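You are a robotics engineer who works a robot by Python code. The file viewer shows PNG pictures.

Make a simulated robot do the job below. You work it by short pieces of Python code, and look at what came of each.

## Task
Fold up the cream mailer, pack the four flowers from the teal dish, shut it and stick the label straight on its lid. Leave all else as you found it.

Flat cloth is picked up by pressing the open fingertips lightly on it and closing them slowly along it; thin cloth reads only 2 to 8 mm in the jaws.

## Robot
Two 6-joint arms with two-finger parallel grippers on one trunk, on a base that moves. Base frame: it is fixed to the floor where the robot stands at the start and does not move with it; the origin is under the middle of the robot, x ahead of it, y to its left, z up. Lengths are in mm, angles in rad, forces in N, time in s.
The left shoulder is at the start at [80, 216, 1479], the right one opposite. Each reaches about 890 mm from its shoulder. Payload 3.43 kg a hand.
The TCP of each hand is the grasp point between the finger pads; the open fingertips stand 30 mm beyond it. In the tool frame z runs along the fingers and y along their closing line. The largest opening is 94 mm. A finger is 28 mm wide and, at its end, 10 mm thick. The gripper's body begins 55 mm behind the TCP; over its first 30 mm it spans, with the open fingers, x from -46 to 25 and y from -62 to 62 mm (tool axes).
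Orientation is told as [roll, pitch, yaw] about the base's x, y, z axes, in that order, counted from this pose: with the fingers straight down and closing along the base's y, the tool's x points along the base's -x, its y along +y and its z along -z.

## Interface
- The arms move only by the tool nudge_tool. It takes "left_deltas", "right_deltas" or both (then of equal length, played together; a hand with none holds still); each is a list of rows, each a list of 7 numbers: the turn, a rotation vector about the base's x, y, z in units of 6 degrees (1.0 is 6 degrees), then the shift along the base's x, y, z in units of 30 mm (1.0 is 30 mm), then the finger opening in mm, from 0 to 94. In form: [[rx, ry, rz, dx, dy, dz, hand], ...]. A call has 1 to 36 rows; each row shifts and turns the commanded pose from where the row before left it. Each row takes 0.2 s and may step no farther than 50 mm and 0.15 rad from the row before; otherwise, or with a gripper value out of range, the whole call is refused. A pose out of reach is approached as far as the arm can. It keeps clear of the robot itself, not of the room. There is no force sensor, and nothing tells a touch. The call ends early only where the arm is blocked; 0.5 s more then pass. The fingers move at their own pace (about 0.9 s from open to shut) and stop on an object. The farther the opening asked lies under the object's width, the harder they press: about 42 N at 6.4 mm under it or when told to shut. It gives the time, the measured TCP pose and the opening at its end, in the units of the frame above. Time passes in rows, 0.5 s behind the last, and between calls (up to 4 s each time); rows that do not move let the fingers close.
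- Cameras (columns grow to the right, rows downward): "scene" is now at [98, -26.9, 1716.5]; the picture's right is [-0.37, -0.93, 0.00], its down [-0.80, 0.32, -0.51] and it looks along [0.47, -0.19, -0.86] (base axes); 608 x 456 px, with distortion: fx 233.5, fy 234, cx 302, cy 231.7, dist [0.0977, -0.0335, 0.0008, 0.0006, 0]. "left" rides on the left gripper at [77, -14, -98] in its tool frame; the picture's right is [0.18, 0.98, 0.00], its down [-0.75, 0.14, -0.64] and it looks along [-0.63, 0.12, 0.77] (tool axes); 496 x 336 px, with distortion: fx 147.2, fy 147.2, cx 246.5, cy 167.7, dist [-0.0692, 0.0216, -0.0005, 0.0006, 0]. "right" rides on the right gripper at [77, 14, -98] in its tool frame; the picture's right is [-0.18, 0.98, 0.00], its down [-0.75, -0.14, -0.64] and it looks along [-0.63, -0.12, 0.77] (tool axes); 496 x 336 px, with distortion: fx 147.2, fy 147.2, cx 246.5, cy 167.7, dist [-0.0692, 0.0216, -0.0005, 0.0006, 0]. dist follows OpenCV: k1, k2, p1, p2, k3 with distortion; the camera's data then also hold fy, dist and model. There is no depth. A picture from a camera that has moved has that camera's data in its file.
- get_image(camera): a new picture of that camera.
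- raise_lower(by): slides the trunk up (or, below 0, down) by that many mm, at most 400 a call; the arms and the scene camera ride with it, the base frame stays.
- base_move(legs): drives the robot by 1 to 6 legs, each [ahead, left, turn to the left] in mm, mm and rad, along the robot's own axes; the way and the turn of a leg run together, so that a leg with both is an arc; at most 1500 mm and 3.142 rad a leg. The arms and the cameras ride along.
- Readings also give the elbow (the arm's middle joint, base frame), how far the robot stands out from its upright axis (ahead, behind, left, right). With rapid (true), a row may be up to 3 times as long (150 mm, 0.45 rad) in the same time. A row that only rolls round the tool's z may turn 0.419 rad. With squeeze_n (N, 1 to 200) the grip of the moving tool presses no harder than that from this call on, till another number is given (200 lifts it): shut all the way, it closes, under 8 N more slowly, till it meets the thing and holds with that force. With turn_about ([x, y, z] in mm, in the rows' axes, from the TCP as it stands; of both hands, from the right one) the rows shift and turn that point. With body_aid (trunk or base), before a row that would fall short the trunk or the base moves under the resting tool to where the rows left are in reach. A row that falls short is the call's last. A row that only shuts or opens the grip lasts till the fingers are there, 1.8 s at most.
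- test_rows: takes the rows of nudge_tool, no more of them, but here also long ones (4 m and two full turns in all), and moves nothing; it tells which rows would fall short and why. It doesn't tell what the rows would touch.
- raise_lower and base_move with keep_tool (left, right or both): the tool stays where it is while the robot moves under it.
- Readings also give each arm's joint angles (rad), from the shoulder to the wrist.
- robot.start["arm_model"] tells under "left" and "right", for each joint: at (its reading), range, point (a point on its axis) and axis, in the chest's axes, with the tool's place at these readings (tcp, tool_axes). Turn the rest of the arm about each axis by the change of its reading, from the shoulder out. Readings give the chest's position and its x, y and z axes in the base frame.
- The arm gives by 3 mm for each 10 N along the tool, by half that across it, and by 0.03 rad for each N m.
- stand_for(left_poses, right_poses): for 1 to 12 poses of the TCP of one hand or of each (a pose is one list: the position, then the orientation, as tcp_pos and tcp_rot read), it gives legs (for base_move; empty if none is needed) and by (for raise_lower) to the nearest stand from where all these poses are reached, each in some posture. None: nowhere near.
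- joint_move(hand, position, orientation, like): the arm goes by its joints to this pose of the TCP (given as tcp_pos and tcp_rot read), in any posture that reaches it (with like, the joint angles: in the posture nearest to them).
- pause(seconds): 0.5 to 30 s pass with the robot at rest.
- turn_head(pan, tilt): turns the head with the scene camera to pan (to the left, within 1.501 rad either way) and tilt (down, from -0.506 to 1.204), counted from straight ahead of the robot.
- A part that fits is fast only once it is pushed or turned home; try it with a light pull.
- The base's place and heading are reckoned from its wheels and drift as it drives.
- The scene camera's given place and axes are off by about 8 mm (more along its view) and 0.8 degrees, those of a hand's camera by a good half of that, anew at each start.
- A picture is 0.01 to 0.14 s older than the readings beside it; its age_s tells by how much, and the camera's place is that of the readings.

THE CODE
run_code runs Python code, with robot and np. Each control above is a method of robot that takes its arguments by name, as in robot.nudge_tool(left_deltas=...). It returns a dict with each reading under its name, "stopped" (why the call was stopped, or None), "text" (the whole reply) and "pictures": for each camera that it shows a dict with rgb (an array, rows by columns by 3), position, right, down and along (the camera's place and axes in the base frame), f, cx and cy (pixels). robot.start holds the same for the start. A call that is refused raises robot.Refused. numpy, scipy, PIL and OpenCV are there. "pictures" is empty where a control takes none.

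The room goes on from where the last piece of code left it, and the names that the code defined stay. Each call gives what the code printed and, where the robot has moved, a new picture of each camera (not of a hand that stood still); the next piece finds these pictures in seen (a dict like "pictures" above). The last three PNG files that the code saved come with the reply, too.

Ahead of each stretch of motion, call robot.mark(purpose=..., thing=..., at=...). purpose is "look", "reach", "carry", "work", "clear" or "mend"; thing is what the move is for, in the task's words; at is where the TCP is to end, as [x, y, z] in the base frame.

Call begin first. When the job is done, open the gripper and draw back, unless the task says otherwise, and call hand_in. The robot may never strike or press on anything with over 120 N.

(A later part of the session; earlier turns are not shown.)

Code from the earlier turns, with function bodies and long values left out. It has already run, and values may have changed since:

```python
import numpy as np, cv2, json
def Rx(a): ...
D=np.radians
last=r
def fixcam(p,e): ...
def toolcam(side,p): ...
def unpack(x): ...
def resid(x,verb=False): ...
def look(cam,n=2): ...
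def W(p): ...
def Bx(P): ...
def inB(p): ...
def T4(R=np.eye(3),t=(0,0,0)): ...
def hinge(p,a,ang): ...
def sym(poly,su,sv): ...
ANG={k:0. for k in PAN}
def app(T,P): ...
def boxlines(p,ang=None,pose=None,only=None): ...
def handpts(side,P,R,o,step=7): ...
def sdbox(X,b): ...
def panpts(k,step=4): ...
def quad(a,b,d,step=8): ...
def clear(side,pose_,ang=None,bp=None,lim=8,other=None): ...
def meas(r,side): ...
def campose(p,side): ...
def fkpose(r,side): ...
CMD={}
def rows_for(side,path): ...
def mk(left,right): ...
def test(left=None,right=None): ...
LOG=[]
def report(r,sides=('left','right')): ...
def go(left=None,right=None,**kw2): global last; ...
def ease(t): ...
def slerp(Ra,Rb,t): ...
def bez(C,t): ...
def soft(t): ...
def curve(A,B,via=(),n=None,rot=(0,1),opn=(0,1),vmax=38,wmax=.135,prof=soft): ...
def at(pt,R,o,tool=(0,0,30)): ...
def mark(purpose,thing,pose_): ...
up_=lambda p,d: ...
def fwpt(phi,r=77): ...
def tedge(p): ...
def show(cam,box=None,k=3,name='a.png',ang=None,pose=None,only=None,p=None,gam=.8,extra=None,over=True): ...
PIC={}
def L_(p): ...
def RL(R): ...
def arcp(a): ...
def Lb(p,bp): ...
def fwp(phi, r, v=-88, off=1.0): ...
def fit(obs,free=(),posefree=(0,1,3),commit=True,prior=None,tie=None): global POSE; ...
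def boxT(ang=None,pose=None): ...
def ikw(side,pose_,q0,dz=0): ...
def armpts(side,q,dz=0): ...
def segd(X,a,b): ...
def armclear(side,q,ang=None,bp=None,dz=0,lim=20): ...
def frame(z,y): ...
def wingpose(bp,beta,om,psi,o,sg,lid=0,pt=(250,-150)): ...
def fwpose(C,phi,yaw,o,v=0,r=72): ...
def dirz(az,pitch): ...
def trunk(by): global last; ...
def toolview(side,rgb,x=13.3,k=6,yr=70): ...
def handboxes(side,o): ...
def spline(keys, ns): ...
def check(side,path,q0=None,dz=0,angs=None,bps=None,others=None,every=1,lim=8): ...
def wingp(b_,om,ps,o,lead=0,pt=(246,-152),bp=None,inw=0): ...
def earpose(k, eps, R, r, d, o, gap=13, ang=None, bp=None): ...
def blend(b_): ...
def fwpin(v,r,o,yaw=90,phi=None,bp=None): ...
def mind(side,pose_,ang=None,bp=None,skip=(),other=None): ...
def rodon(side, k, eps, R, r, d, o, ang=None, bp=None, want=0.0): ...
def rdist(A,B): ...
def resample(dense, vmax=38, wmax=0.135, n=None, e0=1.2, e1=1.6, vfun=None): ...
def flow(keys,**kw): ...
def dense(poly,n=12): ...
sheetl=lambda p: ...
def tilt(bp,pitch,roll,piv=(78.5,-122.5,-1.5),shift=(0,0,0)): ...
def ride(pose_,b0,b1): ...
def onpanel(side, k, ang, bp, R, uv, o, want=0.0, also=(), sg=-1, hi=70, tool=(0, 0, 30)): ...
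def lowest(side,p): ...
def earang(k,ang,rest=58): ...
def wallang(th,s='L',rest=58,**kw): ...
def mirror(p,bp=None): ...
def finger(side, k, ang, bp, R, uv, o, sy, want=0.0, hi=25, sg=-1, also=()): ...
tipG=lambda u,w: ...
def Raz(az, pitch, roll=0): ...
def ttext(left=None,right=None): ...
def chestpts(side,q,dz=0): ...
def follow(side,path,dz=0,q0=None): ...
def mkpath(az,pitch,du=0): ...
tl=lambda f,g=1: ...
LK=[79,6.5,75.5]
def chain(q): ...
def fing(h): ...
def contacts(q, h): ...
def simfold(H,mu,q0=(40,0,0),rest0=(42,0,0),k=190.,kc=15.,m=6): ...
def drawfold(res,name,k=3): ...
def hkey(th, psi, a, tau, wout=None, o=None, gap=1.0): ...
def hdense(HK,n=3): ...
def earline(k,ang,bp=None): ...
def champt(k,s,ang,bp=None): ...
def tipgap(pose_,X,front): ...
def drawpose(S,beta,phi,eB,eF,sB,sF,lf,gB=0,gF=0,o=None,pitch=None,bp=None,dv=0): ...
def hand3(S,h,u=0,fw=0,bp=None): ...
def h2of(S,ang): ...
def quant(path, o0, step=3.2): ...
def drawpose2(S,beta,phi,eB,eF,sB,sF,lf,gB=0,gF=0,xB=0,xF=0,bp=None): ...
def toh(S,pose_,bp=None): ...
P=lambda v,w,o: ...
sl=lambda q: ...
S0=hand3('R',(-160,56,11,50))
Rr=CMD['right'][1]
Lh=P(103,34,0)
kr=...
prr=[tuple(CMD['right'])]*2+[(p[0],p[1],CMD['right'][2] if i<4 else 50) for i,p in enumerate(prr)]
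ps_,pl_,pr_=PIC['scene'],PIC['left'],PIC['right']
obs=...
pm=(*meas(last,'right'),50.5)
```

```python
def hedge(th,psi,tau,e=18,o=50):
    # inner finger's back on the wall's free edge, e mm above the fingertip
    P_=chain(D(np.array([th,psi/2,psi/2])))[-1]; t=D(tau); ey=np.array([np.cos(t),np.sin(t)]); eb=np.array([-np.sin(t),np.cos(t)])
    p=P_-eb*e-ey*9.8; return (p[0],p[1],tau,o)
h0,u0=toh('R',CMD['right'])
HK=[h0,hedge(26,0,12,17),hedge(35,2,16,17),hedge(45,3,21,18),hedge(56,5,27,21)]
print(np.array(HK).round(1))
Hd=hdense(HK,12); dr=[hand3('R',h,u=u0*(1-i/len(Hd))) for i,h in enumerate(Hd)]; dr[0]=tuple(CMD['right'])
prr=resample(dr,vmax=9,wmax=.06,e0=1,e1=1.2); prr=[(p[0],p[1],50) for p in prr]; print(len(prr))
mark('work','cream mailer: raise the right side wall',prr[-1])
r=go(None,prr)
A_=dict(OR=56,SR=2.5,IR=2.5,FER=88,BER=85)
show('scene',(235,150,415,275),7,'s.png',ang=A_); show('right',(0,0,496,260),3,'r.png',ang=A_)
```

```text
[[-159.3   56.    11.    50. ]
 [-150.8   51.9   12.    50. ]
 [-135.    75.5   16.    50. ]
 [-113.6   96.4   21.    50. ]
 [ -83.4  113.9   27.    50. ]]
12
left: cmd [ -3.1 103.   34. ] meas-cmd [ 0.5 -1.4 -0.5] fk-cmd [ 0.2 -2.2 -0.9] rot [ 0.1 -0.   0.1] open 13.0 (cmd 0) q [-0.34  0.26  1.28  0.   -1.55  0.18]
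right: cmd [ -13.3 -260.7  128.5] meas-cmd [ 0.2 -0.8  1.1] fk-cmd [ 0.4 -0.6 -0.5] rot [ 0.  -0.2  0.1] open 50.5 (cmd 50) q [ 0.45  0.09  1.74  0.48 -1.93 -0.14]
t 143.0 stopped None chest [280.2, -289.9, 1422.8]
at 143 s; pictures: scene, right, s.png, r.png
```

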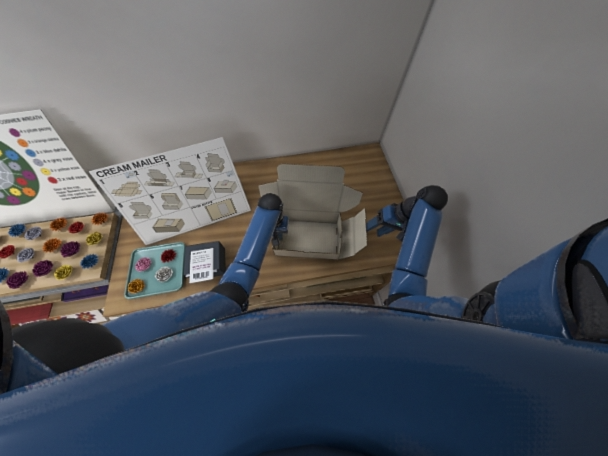

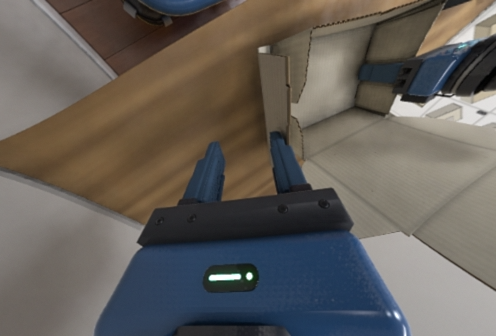

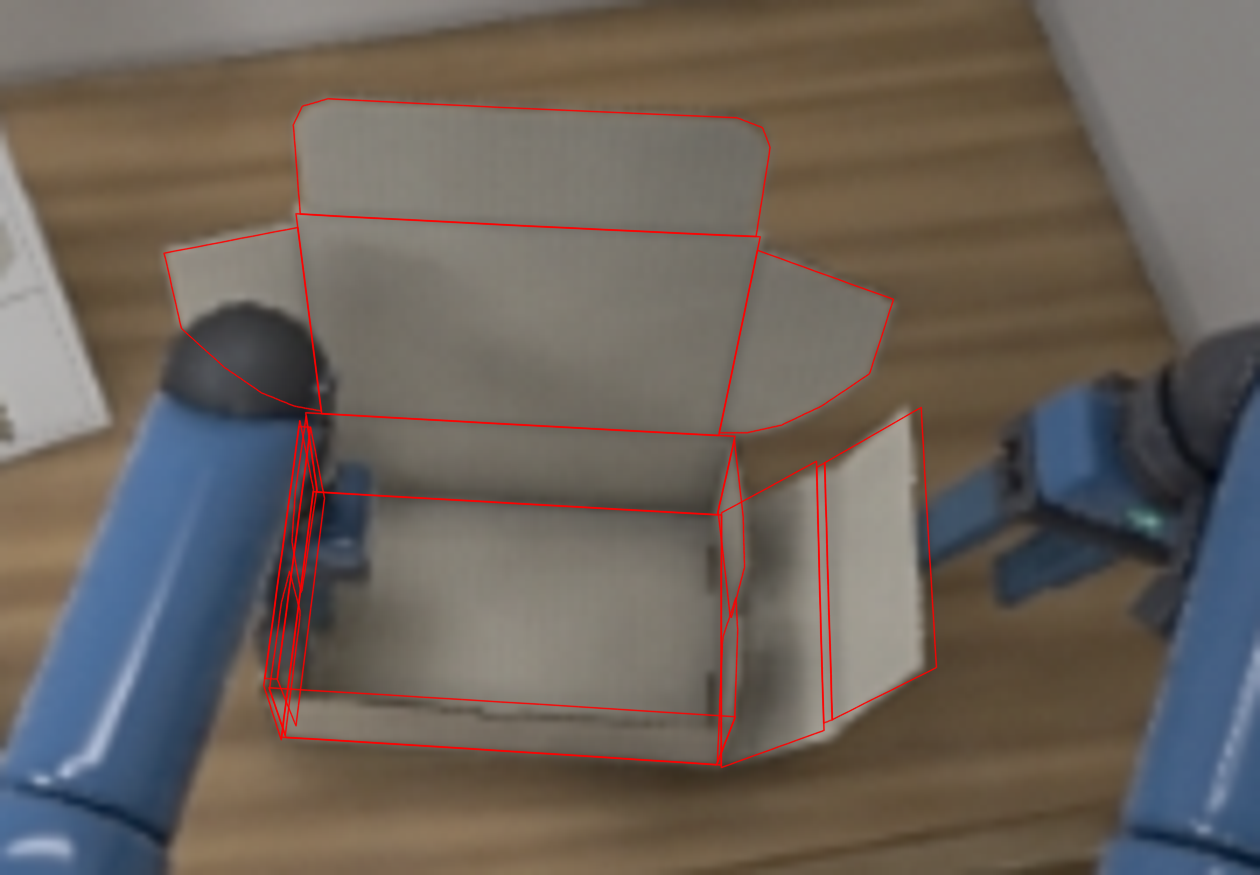

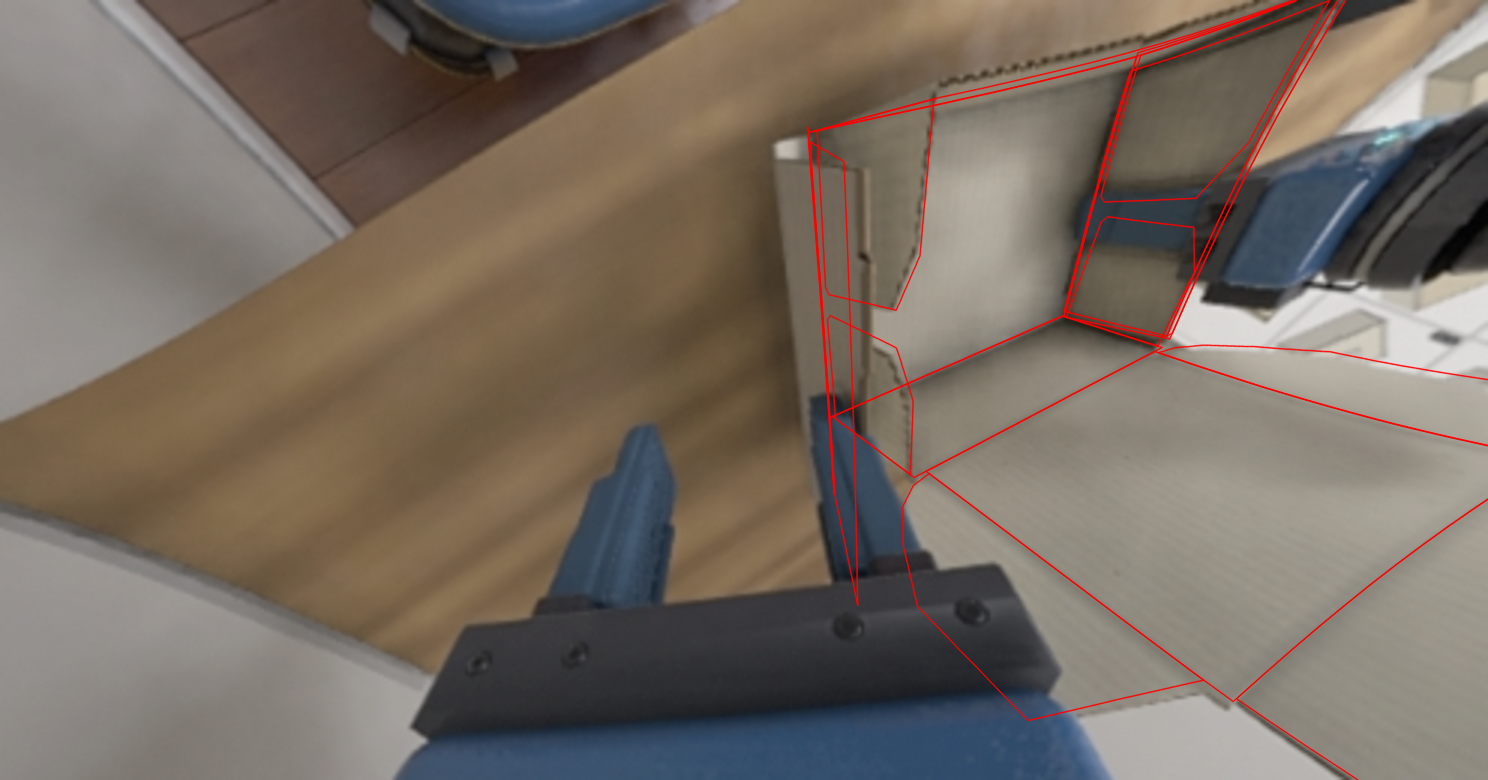

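```python
import inspect
ANG.update(OR=49,SR=9,IR=9,FER=87,BER=80,FW=85.5)
show('scene',(235,150,415,275),7,'a.png')
show('right',(0,0,496,260),3,'b.png')
show('left',(0,0,496,260),3,'c.png')
print(LK)
```

```text
[79, 6.5, 75.5]
at 143 s; pictures: a.png, b.png, c.png
```

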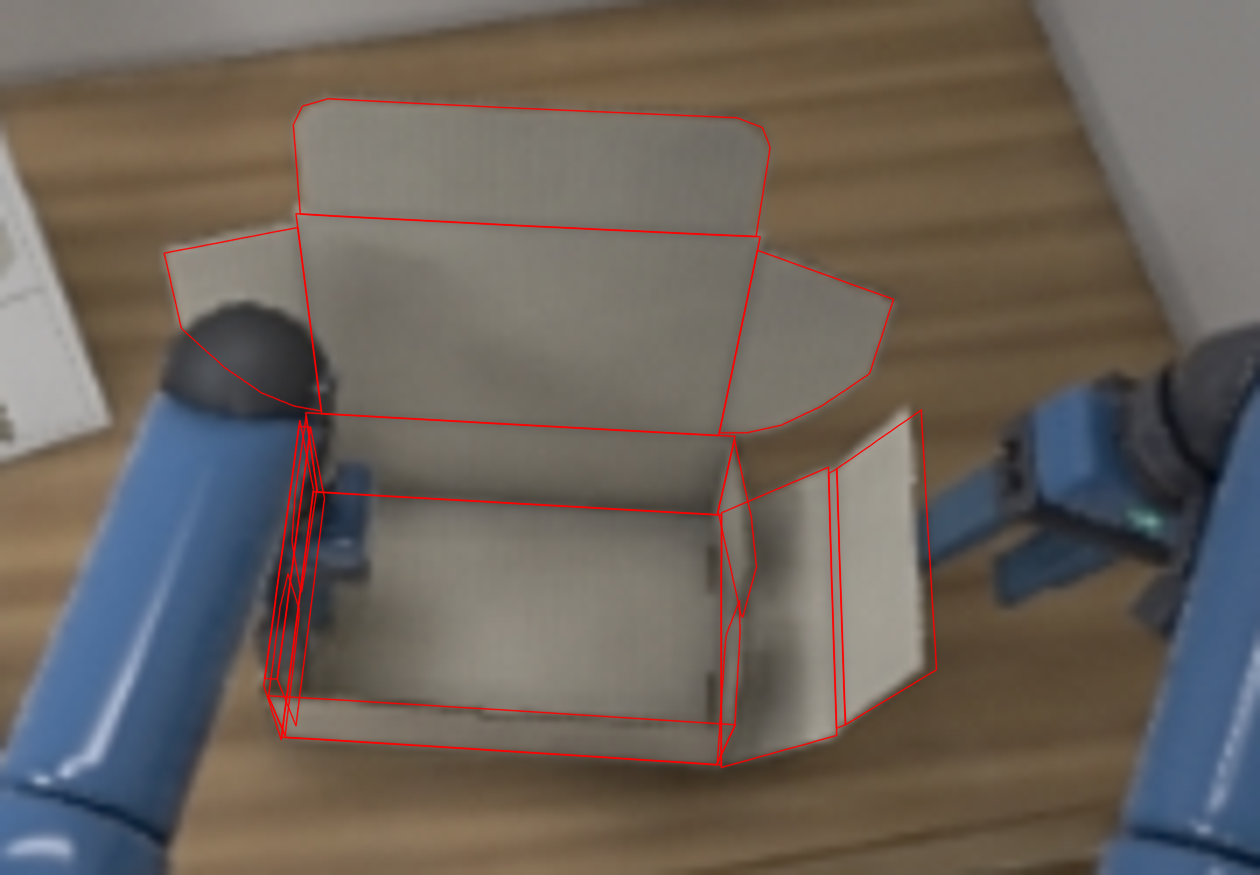

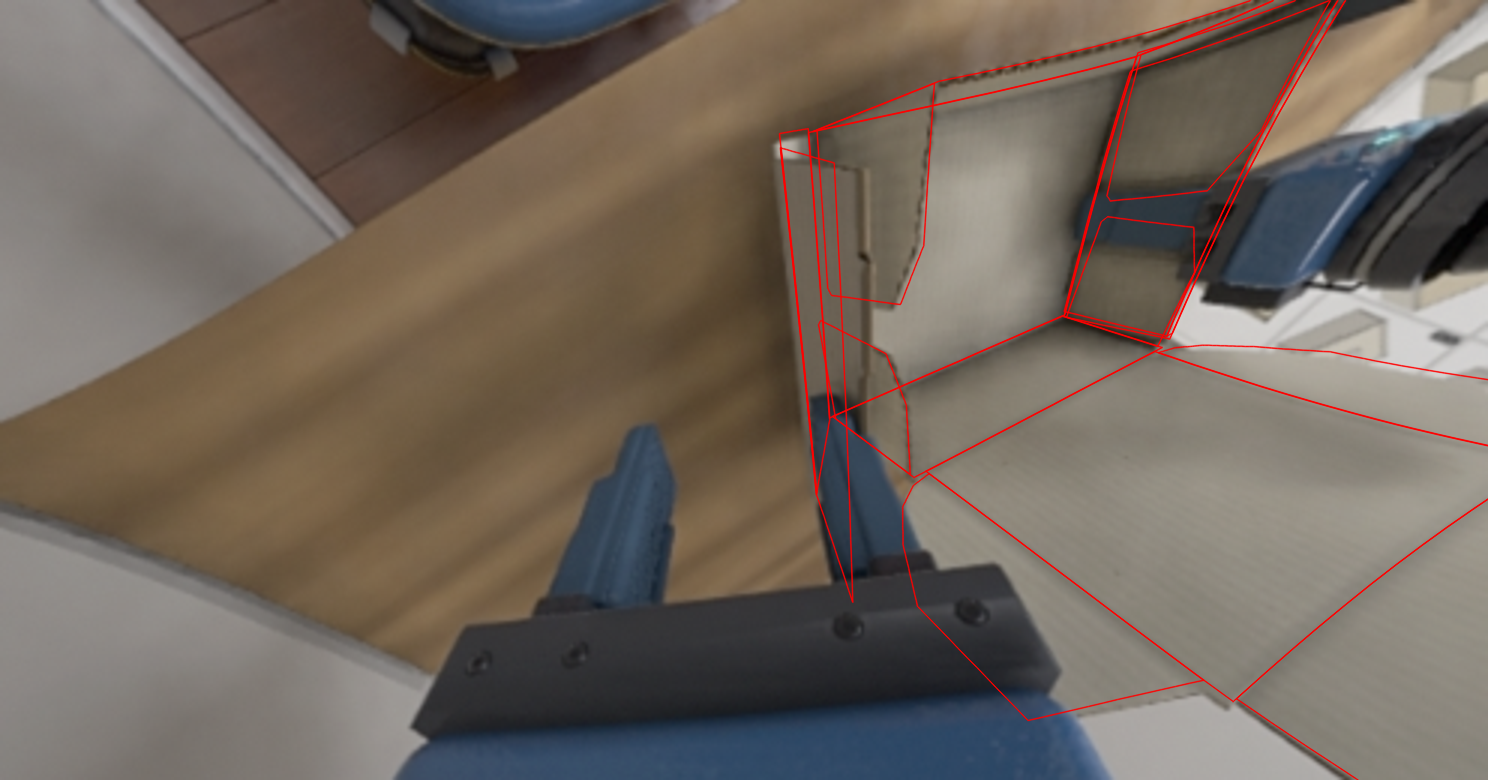

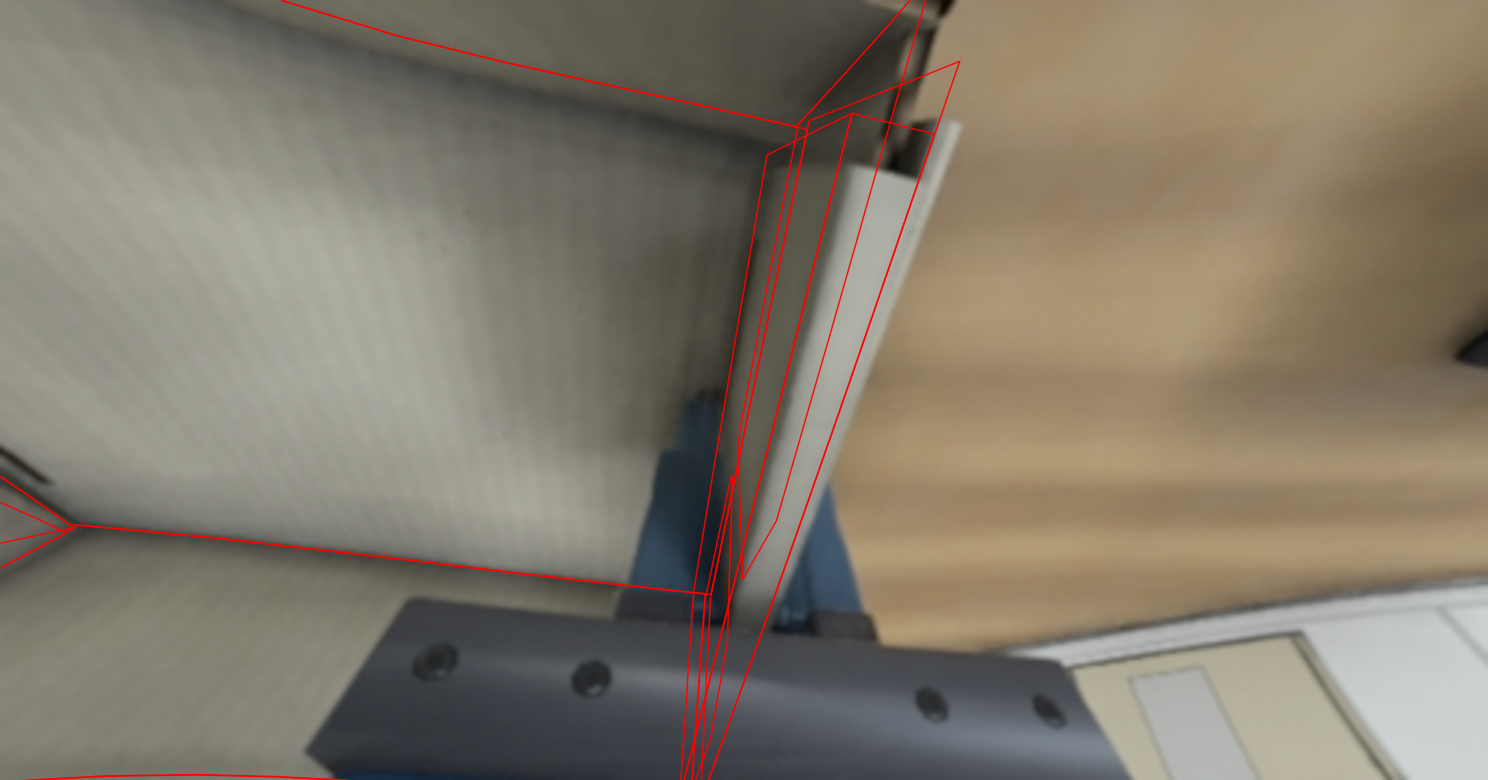

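```python
ANG.update(OR=49,SR=12,IR=12)
h0,u0=toh('R',CMD['right']); print(h0,u0)
for th,ps in [(49,24),(49,20),(50,22)]:
    print(th,ps,np.round(hkey(th,ps,54,27,o=50),1), chain(D(np.array([th,ps/2,ps/2]))).round(1).tolist())
KS=[(70,22,52,35,58),(88,22,48,41,62),(90,40,45,42,62),(90,66,45,40,62)]
HK=[tuple(h0)]+[hkey(a,b,c,d,o=e) for a,b,c,d,e in KS]
print(np.round(HK,1))
Hd=hdense(HK,3)
AK=np.array([(49,24)]+[k[:2] for k in KS],float); Ad=hdense(AK,3)
path=[hand3('R',h,u0) for h in Hd]
angs=[dict(OR=a,SR=b/2,IR=b/2) for a,b in Ad]
check('right',path,angs=angs,others=CMD['left'],lim=25)
```

```text
[-83.37366982 113.90967328  27.          50.        ] -0.0836723611068404
49 24 [-79.7 112.6  27.   50. ] [[0.0, 0.0], [-51.8, 59.6], [-55.0, 65.3], [-77.1, 137.5]]
49 20 [-83.5 111.2  27.   50. ] [[0.0, 0.0], [-51.8, 59.6], [-55.2, 65.2], [-82.2, 135.7]]
50 22 [-79.6 113.2  27.   50. ] [[0.0, 0.0], [-50.8, 60.5], [-53.9, 66.2], [-77.3, 138.0]]
[[-83.4 113.9  27.   50. ]
 [-34.6 127.5  35.   58. ]
 [  6.9 124.9  41.   62. ]
 [ 23.7 114.2  42.   62. ]
 [ 44.2 103.7  40.   62. ]]
r 0 [ -13. -261.  129.] o50 q [ 0.45  0.1   1.73  0.48 -1.93 -0.14]  dq0.01 IR:f+=5
r 1 [ -13. -246.  133.] o53 q [ 0.43  0.09  1.73  0.54 -1.93 -0.11]  dq0.05 IR:f+=3
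r 2 [ -13. -231.  135.] o56 q [ 0.42  0.09  1.73  0.59 -1.92 -0.08]  dq0.05 IR:f+=2
r 3 [ -12. -217.  135.] o58 q [ 0.4   0.08  1.72  0.63 -1.9  -0.06]  dq0.04 IR:f+=2
r 4 [ -12. -202.  132.] o60 q [ 0.38  0.07  1.71  0.67 -1.87 -0.05]  dq0.04 IR:f+=3
r 5 [ -12. -188.  129.] o61 q [ 0.36  0.07  1.69  0.71 -1.84 -0.04]  dq0.04 IR:f+=4
r 6 [ -11. -178.  126.] o62 q [ 0.34  0.06  1.68  0.73 -1.82 -0.03]  dq0.02 IR:f+=1
r 7 [ -11. -171.  123.] o62 q [ 0.33  0.06  1.67  0.74 -1.8  -0.02]  dq0.02 IR:f+=1
r 8 [ -11. -166.  119.] o62 q [ 0.32  0.06  1.66  0.74 -1.78 -0.02]  dq0.02 BER:f-=20 IR:f+=1
r 9 [ -11. -161.  115.] o62 q [ 0.31  0.05  1.64  0.74 -1.77 -0.02]  dq0.02 FER:f-=22 BER:f-=14 OR:f-=23 SR:f-=24 IR:f+=1
r 10 [ -11. -154.  112.] o62 q [ 0.29  0.05  1.64  0.73 -1.75 -0.02]  dq0.02 FER:f-=16 BER:f-=7 OR:f-=17 SR:f-=20 IR:f+=0
r 11 [ -10. -148.  109.] o62 q [ 0.26  0.05  1.64  0.72 -1.73 -0.  ]  dq0.02 FER:f-=9 BER:f-=0 OR:f-=10 SR:f-=17 IR:f+=0
r 12 [ -10. -140.  106.] o62 q [ 0.24  0.05  1.64  0.7  -1.71  0.01]  dq0.03 FER:f-=2 BER:f-=-3 OR:f-=4 SR:f-=13 IR:f+=1
at 143 s; pictures: none, as the robot has not moved
```

```python
pp=quant(resample(path[:10],vmax=16,e0=1.2,e1=1.6),50)
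print(len(pp),[round(p[2]) for p in pp])
test(right=pp)
mark('work','right side wall of the mailer',pp[-1])
go(right=pp)
ANG.update(OR=89,SR=20,IR=20,FER=90,BER=90)
show('scene',(235,150,415,275),7,'a.png')
show('right',(0,0,496,260),3,'b.png')
```

```text
8 [50, 54, 54, 54, 54, 62, 62, 62]
right_deltas 8 rows, max step 15.9 mm 0.05 rad
every row is in reach
left: cmd [ -3.1 103.   34. ] meas-cmd [ 0.4 -1.1 -0.5] fk-cmd [ 0.4 -2.  -0.5] rot [ 0.1 -0.1  0.1] open 13.0 (cmd 0) q [-0.34  0.26  1.29  0.   -1.55  0.18]
right: cmd [ -10.8 -160.9  115. ] meas-cmd [0.6 1.4 1.6] fk-cmd [ 0.7 -0.3 -0.2] rot [ 0.2 -0.1 -0.1] open 62.7 (cmd 62) q [ 0.31  0.05  1.65  0.74 -1.77 -0.02]
t 144.9 stopped None chest [280.1, -289.6, 1422.8]
at 145 s; pictures: scene, right, a.png, b.png
```

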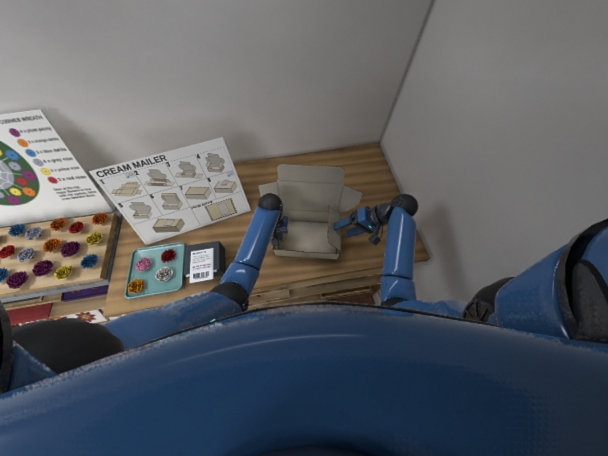

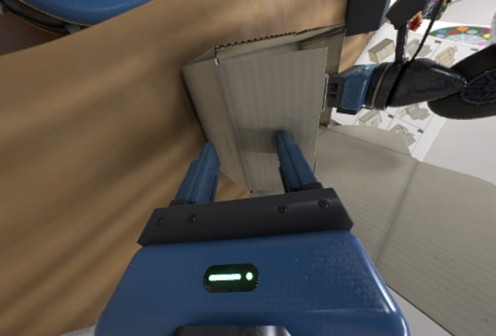

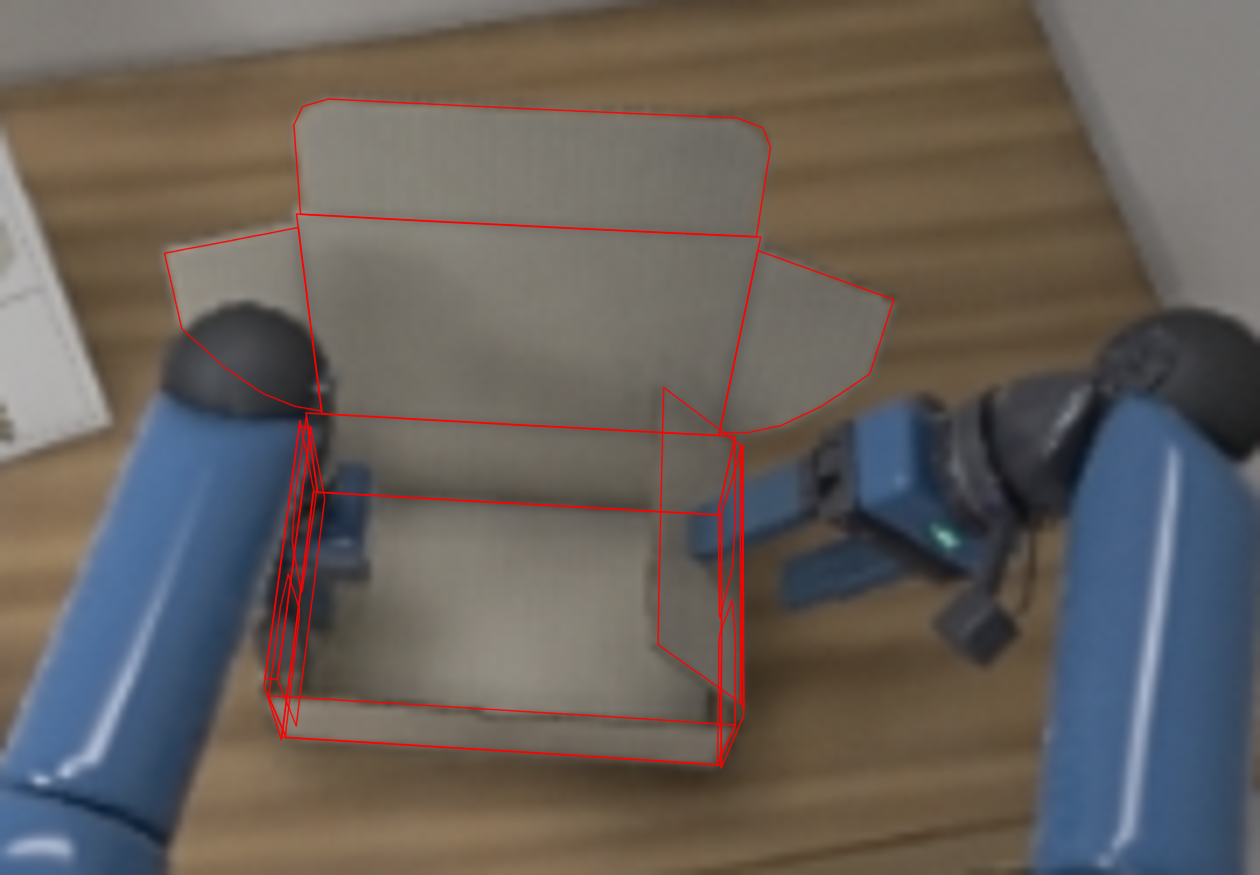

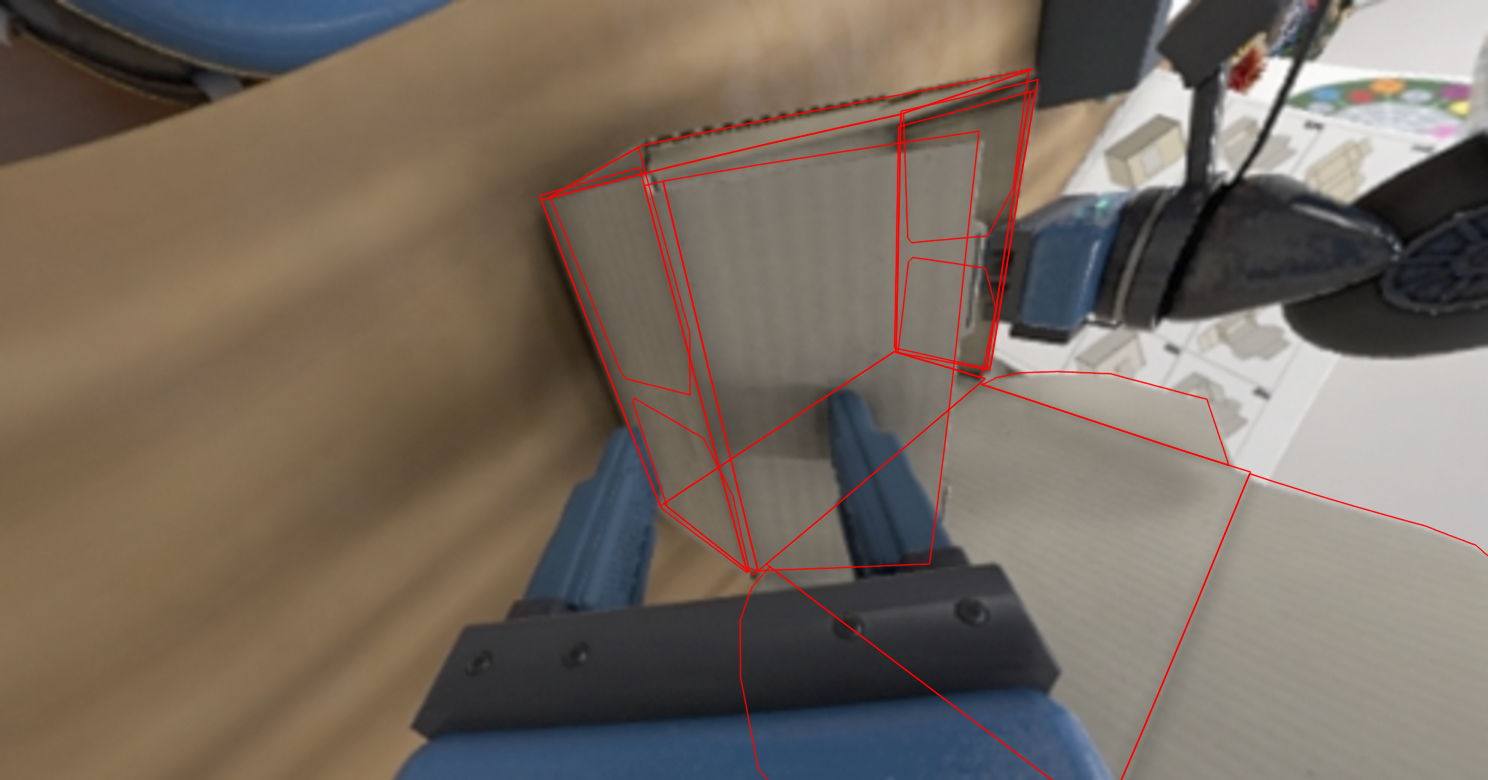

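```python
for c,r in LOG[-14:]:
    l=c['left']; print(np.round(l[0],1),round(l[2],1),np.round(toh('L',l)[0],1), [ (k,np.round(v,1)) for k,v in r.items() if 'left' in k and 'open' in k])
h0,u0=toh('R',CMD['right'])
HK=[tuple(h0),hkey(90,66,45,40,o=62),hkey(90,88,46,34,gap=2),hkey(90,104,46,27,gap=1),hkey(90,122,47,18),hkey(90,140,48,11),hkey(90,157,50,5)]
print(np.round(HK,1))
for h in HK: print(hand3('R',h,u0)[0].round(1))
```

```text
[-105.3   47.1   47.6] 0.0 [60.2 20.7  0.1  0. ] [('left_opening', np.float64(7.0))]
[-113.6   47.3  137.3] 64.0 [9.220e+01 1.105e+02 1.000e-01 6.400e+01] [('left_opening', np.float64(63.7))]
[  0.7 280.2  96.9] 50.0 [-141.9   78.    20.    50. ] [('left_opening', np.float64(49.7))]
[  0.7 280.2  96.9] 50.0 [-141.9   78.    20.    50. ] [('left_opening', np.float64(49.7))]
[ -3.1 147.5 125.5] 62.0 [  0.3 123.9  41.   62. ] [('left_opening', np.float64(62.2))]
[-3.3 95.2 85.1] 58.4 [49.1 72.4 27.  58.4] [('left_opening', np.float64(58.6))]
[-3.1 99.3 56.3] 20.9 [15.7 27.   0.  20.9] [('left_opening', np.float64(22.4))]
[ -3.1 102.3  56.3] 0.0 [ 2.3 27.   0.   0. ] [('left_opening', np.float64(18.2))]
[ -3.1 103.   37. ] 0.0 [1.6 7.8 0.  0. ] [('left_opening', np.float64(12.6))]
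[ -3.1 103.   32. ] 0.0 [1.6 2.8 0.  0. ] [('left_opening', np.float64(13.4))]
[ -3.1 103.   33. ] 22.0 [12.6  3.8  0.  22. ] [('left_opening', np.float64(22.1))]
[ -3.1 103.   34. ] 0.0 [1.6 4.8 0.  0. ] [('left_opening', np.float64(13.0))]
[ -3.1 103.   34. ] 0.0 [1.6 4.8 0.  0. ] [('left_opening', np.float64(13.0))]
[ -3.1 103.   34. ] 0.0 [1.6 4.8 0.  0. ] [('left_opening', np.float64(13.0))]
[[ 23.7 114.2  42.   62. ]
 [ 44.2 103.7  40.   62. ]
 [ 50.5  86.3  34.   64.5]
 [ 50.   72.8  27.   58.4]
 [ 46.1  58.1  18.   50.5]
 [ 37.7  45.1  11.   40.5]
 [ 26.8  34.7   5.   28.9]]
[ -10.8 -160.9  115. ]
[ -10.3 -140.3  106. ]
[ -10.2 -134.5   92.4]
[ -10.1 -131.1   85.6]
[ -10.  -128.7   78.1]
[ -10.  -129.3   69.9]
[ -10.1 -131.7   62.5]
at 145 s; pictures: none, as the robot has not moved
```

```python
Hd=hdense(HK[:5],3); AK=np.array([(90,40),(90,66),(90,88),(90,104),(90,122)],float); Ad=hdense(AK,3)
path=[hand3('R',h,u0) for h in Hd]
angs=[dict(OR=a,SR=b/2,IR=b/2) for a,b in Ad]
check('right',path,angs=angs,others=CMD['left'],lim=12,every=2)
pp=quant(resample(path,vmax=12,wmax=.07,e0=1.2,e1=1.6),62)
print(len(pp),[round(p[2]) for p in pp])
test(right=pp)
mark('work','right inner wall of the mailer',pp[-1])
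go(right=pp)
ANG.update(OR=90,SR=61,IR=61)
show('scene',(235,150,415,275),7,'a.png')
show('right',(100,0,420,220),4,'b.png')
```

```text
r 0 [ -11. -161.  115.] o62 q [ 0.31  0.05  1.64  0.74 -1.77 -0.02]  dq0.01 IR:f+=1
r 2 [ -10. -145.  109.] o62 q [ 0.26  0.05  1.64  0.72 -1.73  0.  ]  dq0.02 FER:f-=10 BER:f-=10 OR:f-=8 IR:f+=0
r 4 [ -10. -137.  102.] o63 q [ 0.22  0.04  1.64  0.68 -1.7   0.02]  dq0.03 FER:f-=5 BER:f-=5 OR:f-=2 IR:f+=2
r 6 [ -10. -135.   92.] o64 q [ 0.18  0.04  1.64  0.6  -1.68  0.05]  dq0.04 FER:f-=6 BER:f-=6 OR:f-=4 IR:f+=1
r 8 [ -10. -133.   88.] o61 q [ 0.13  0.04  1.65  0.52 -1.67  0.08]  dq0.04 FER:f-=6 BER:f-=6 OR:f-=4 IR:f+=1
r 10 [ -10. -130.   83.] o56 q [ 0.08  0.05  1.66  0.42 -1.67  0.13]  dq0.05 FER:f-=5 BER:f-=5 OR:f-=3 IR:f+=1
r 12 [ -10. -129.   78.] o51 q [ 0.02  0.05  1.66  0.31 -1.67  0.17]  dq0.06 FER:f-=5 BER:f-=5 OR:f-=3 SR:f-b=11 IR:f+=0
9 [62, 62, 62, 62, 62, 58, 55, 55, 51]
right_deltas 9 rows, max step 11.5 mm 0.068 rad
every row is in reach
left: cmd [ -3.1 103.   34. ] meas-cmd [ 0.3 -1.  -0.5] fk-cmd [ 1.  -1.5 -0.3] rot [ 0.1 -0.   0.2] open 13.0 (cmd 0) q [-0.34  0.26  1.28  0.   -1.55  0.18]
right: cmd [ -10.  -128.7   78.1] meas-cmd [-0.6  0.5  0.8] fk-cmd [2.1 0.7 1.6] rot [ 0.3 -0.   0.1] open 50.0 (cmd 51) q [ 0.02  0.05  1.67  0.32 -1.67  0.17]
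t 146.9 stopped None chest [280.6, -288.9, 1423.2]
at 147 s; pictures: scene, right, a.png, b.png
```

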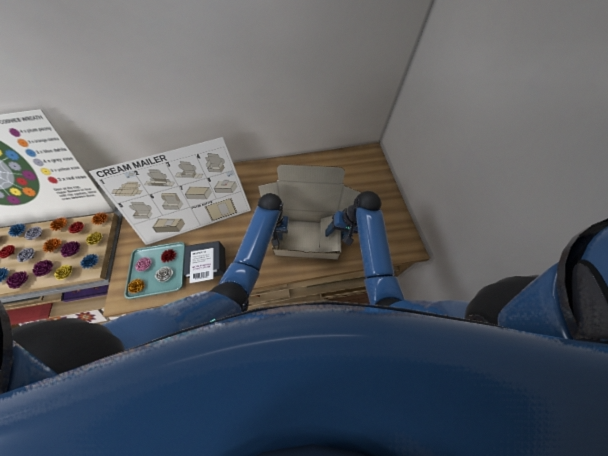

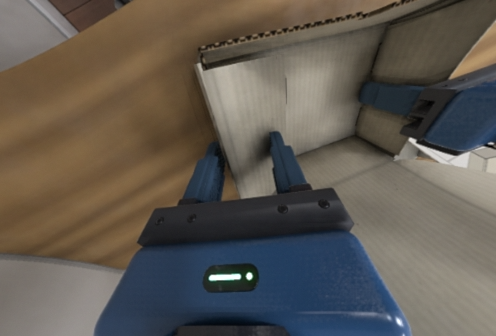

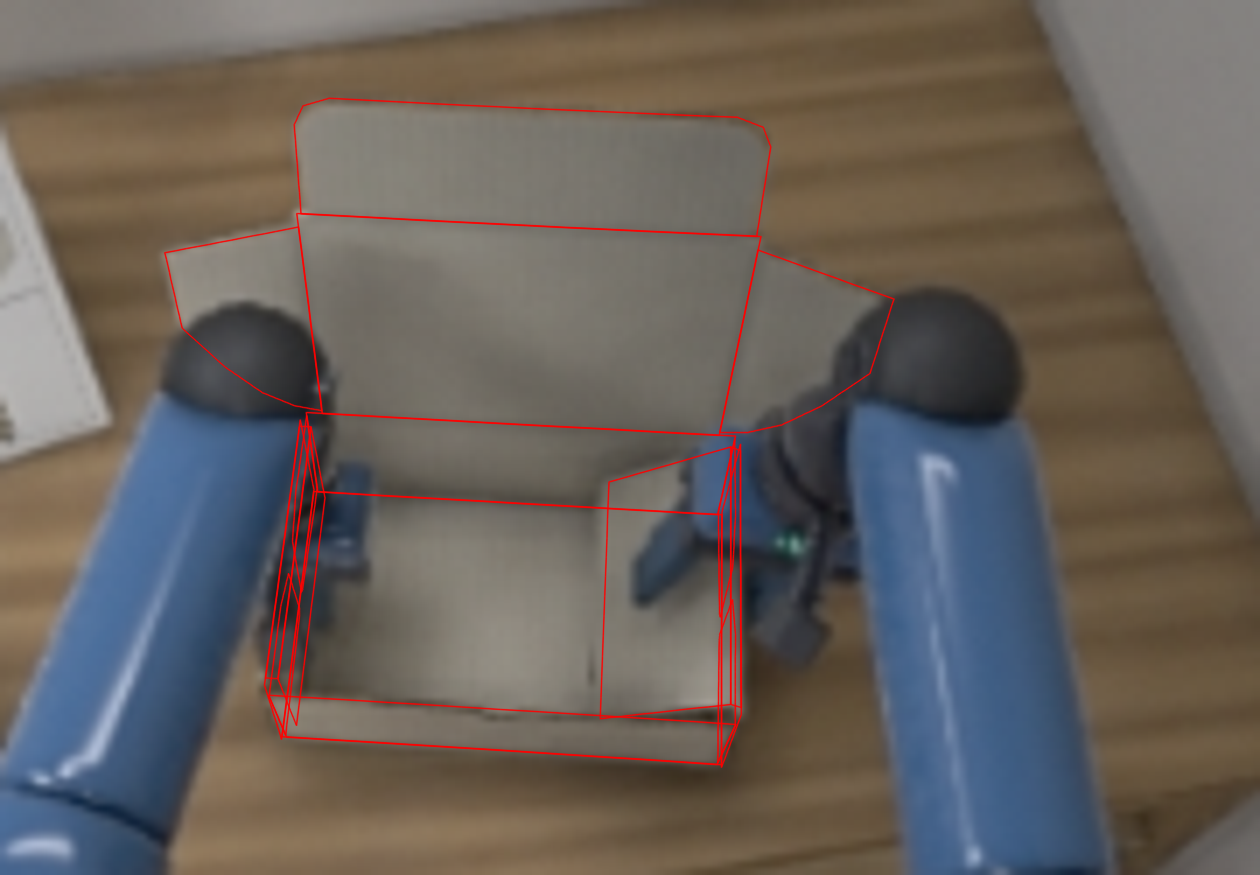

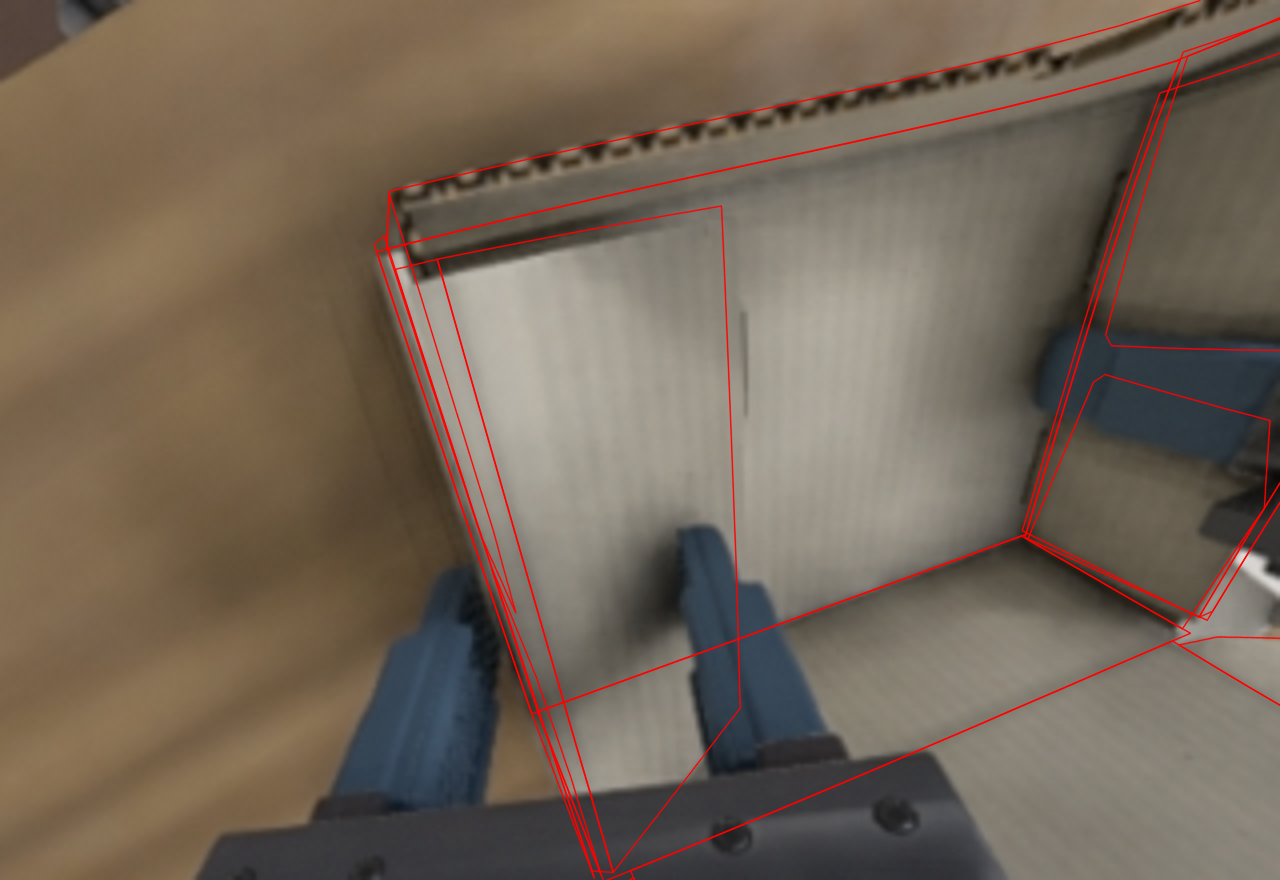

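```python
h0,u0=toh('R',CMD['right'])
HK=[tuple(h0),(38.5,45.1,11,41),(32,32,5,35),(29.8,19,1,34.5),(29.3,7.8,0,34)]
Hd=hdense(HK,3); path=[hand3('R',h,u0) for h in Hd]
AK=np.array([(90,122),(90,140),(90,153),(90,159),(90,163)],float); Ad=hdense(AK,3)
check('right',path,angs=[dict(OR=a,SR=min(90,b/2),IR=b-min(90,b/2)) for a,b in Ad],others=CMD['left'],lim=12,every=2)
pp=quant(resample(path,vmax=11,wmax=.07,e0=1.2,e1=1.2),51)
pp+=[hand3('R',(o-4.7,7.8,0,o),u0) for o in (28,22,17)]
c=hand3('R',(2.0,7.8,0,0),u0); pp+=[c,c,c]
print(len(pp),[(round(p[2]),p[0].round(0).tolist()) for p in pp])
test(right=pp)
mark('work','right inner wall of the mailer',pp[-1])
go(right=pp,squeeze_n=42)
ANG.update(OR=90,SR=90,IR=89)
show('scene',(235,150,415,275),7,'a.png')
show('right',(100,0,420,220),4,'b.png',over=False)
show('left',(0,0,496,260),3,'c.png',over=False)
```

```text
r 0 [ -10. -129.   78.] o51 q [ 0.02  0.05  1.66  0.31 -1.67  0.17]  dq0.01 FER:f-=5 BER:f-=5 OR:f-=3 SR:f-b=11 IR:f+=0
r 2 [ -10. -129.   73.] o44 q [-0.02  0.06  1.65  0.23 -1.67  0.21]  dq0.04 FER:f-=5 BER:f-=5 OR:f-=2 SR:f-b=9 IR:f+=1
r 4 [ -10. -129.   67.] o38 q [-0.06  0.07  1.63  0.15 -1.67  0.23]  dq0.04 FER:f-=5 BER:f-=5 OR:f-=3 SR:f-b=7 IR:f+=1
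r 6 [ -10. -130.   60.] o35 q [-0.09  0.08  1.61  0.08 -1.66  0.26]  dq0.03 FER:f-b=6 BER:f-b=6 OR:f-b=3 SR:f-b=5 IR:f+=0
r 8 [ -10. -130.   52.] o35 q [-0.12  0.08  1.58  0.03 -1.65  0.28]  dq0.02 FER:f-b=6 BER:f-b=6 OR:f-b=3 SR:f-b=4 IR:f+=0
r 10 [ -10. -129.   44.] o34 q [-0.13  0.09  1.55  0.01 -1.63  0.29]  dq0.01 FER:f-b=5 BER:f-b=6 OR:f-b=3 SR:f-b=3 IR:f+=0
r 12 [ -10. -129.   37.] o34 q [-0.14  0.09  1.52 -0.   -1.61  0.3 ]  dq0.01 floor:f+=7 FER:f-b=5 BER:f-b=5 OR:f-b=3 SR:f-b=3 IR:f+=0
13 [(51, [-10.0, -129.0, 77.0]), (43, [-10.0, -129.0, 72.0]), (39, [-10.0, -129.0, 67.0]), (39, [-10.0, -129.0, 60.0]), (39, [-10.0, -130.0, 51.0]), (39, [-10.0, -129.0, 41.0]), (34, [-10.0, -129.0, 37.0]), (28, [-10.0, -132.0, 37.0]), (22, [-10.0, -135.0, 37.0]), (17, [-10.0, -138.0, 37.0]), (0, [-10.0, -139.0, 37.0]), (0, [-10.0, -139.0, 37.0]), (0, [-10.0, -139.0, 37.0])]
right_deltas 13 rows, max step 10.0 mm 0.065 rad
every row is in reach
left: cmd [ -3.1 103.   34. ] meas-cmd [ 0.4 -0.1  0.8] fk-cmd [ 1.1 -1.4  0.1] rot [-0.1 -0.1  0.2] open 13.0 (cmd 0) q [-0.34  0.26  1.29  0.   -1.55  0.18]
right: cmd [ -10.3 -139.5   37. ] meas-cmd [0.8 2.1 3.1] fk-cmd [3.  1.5 3.8] rot [ 0.1 -0.  -0.1] open 12.8 (cmd 0) q [-0.12  0.08  1.54  0.   -1.62  0.27]
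t 149.9 stopped None chest [280.2, -288.6, 1423.2]
at 150 s; pictures: scene, right, a.png, b.png, c.png
```

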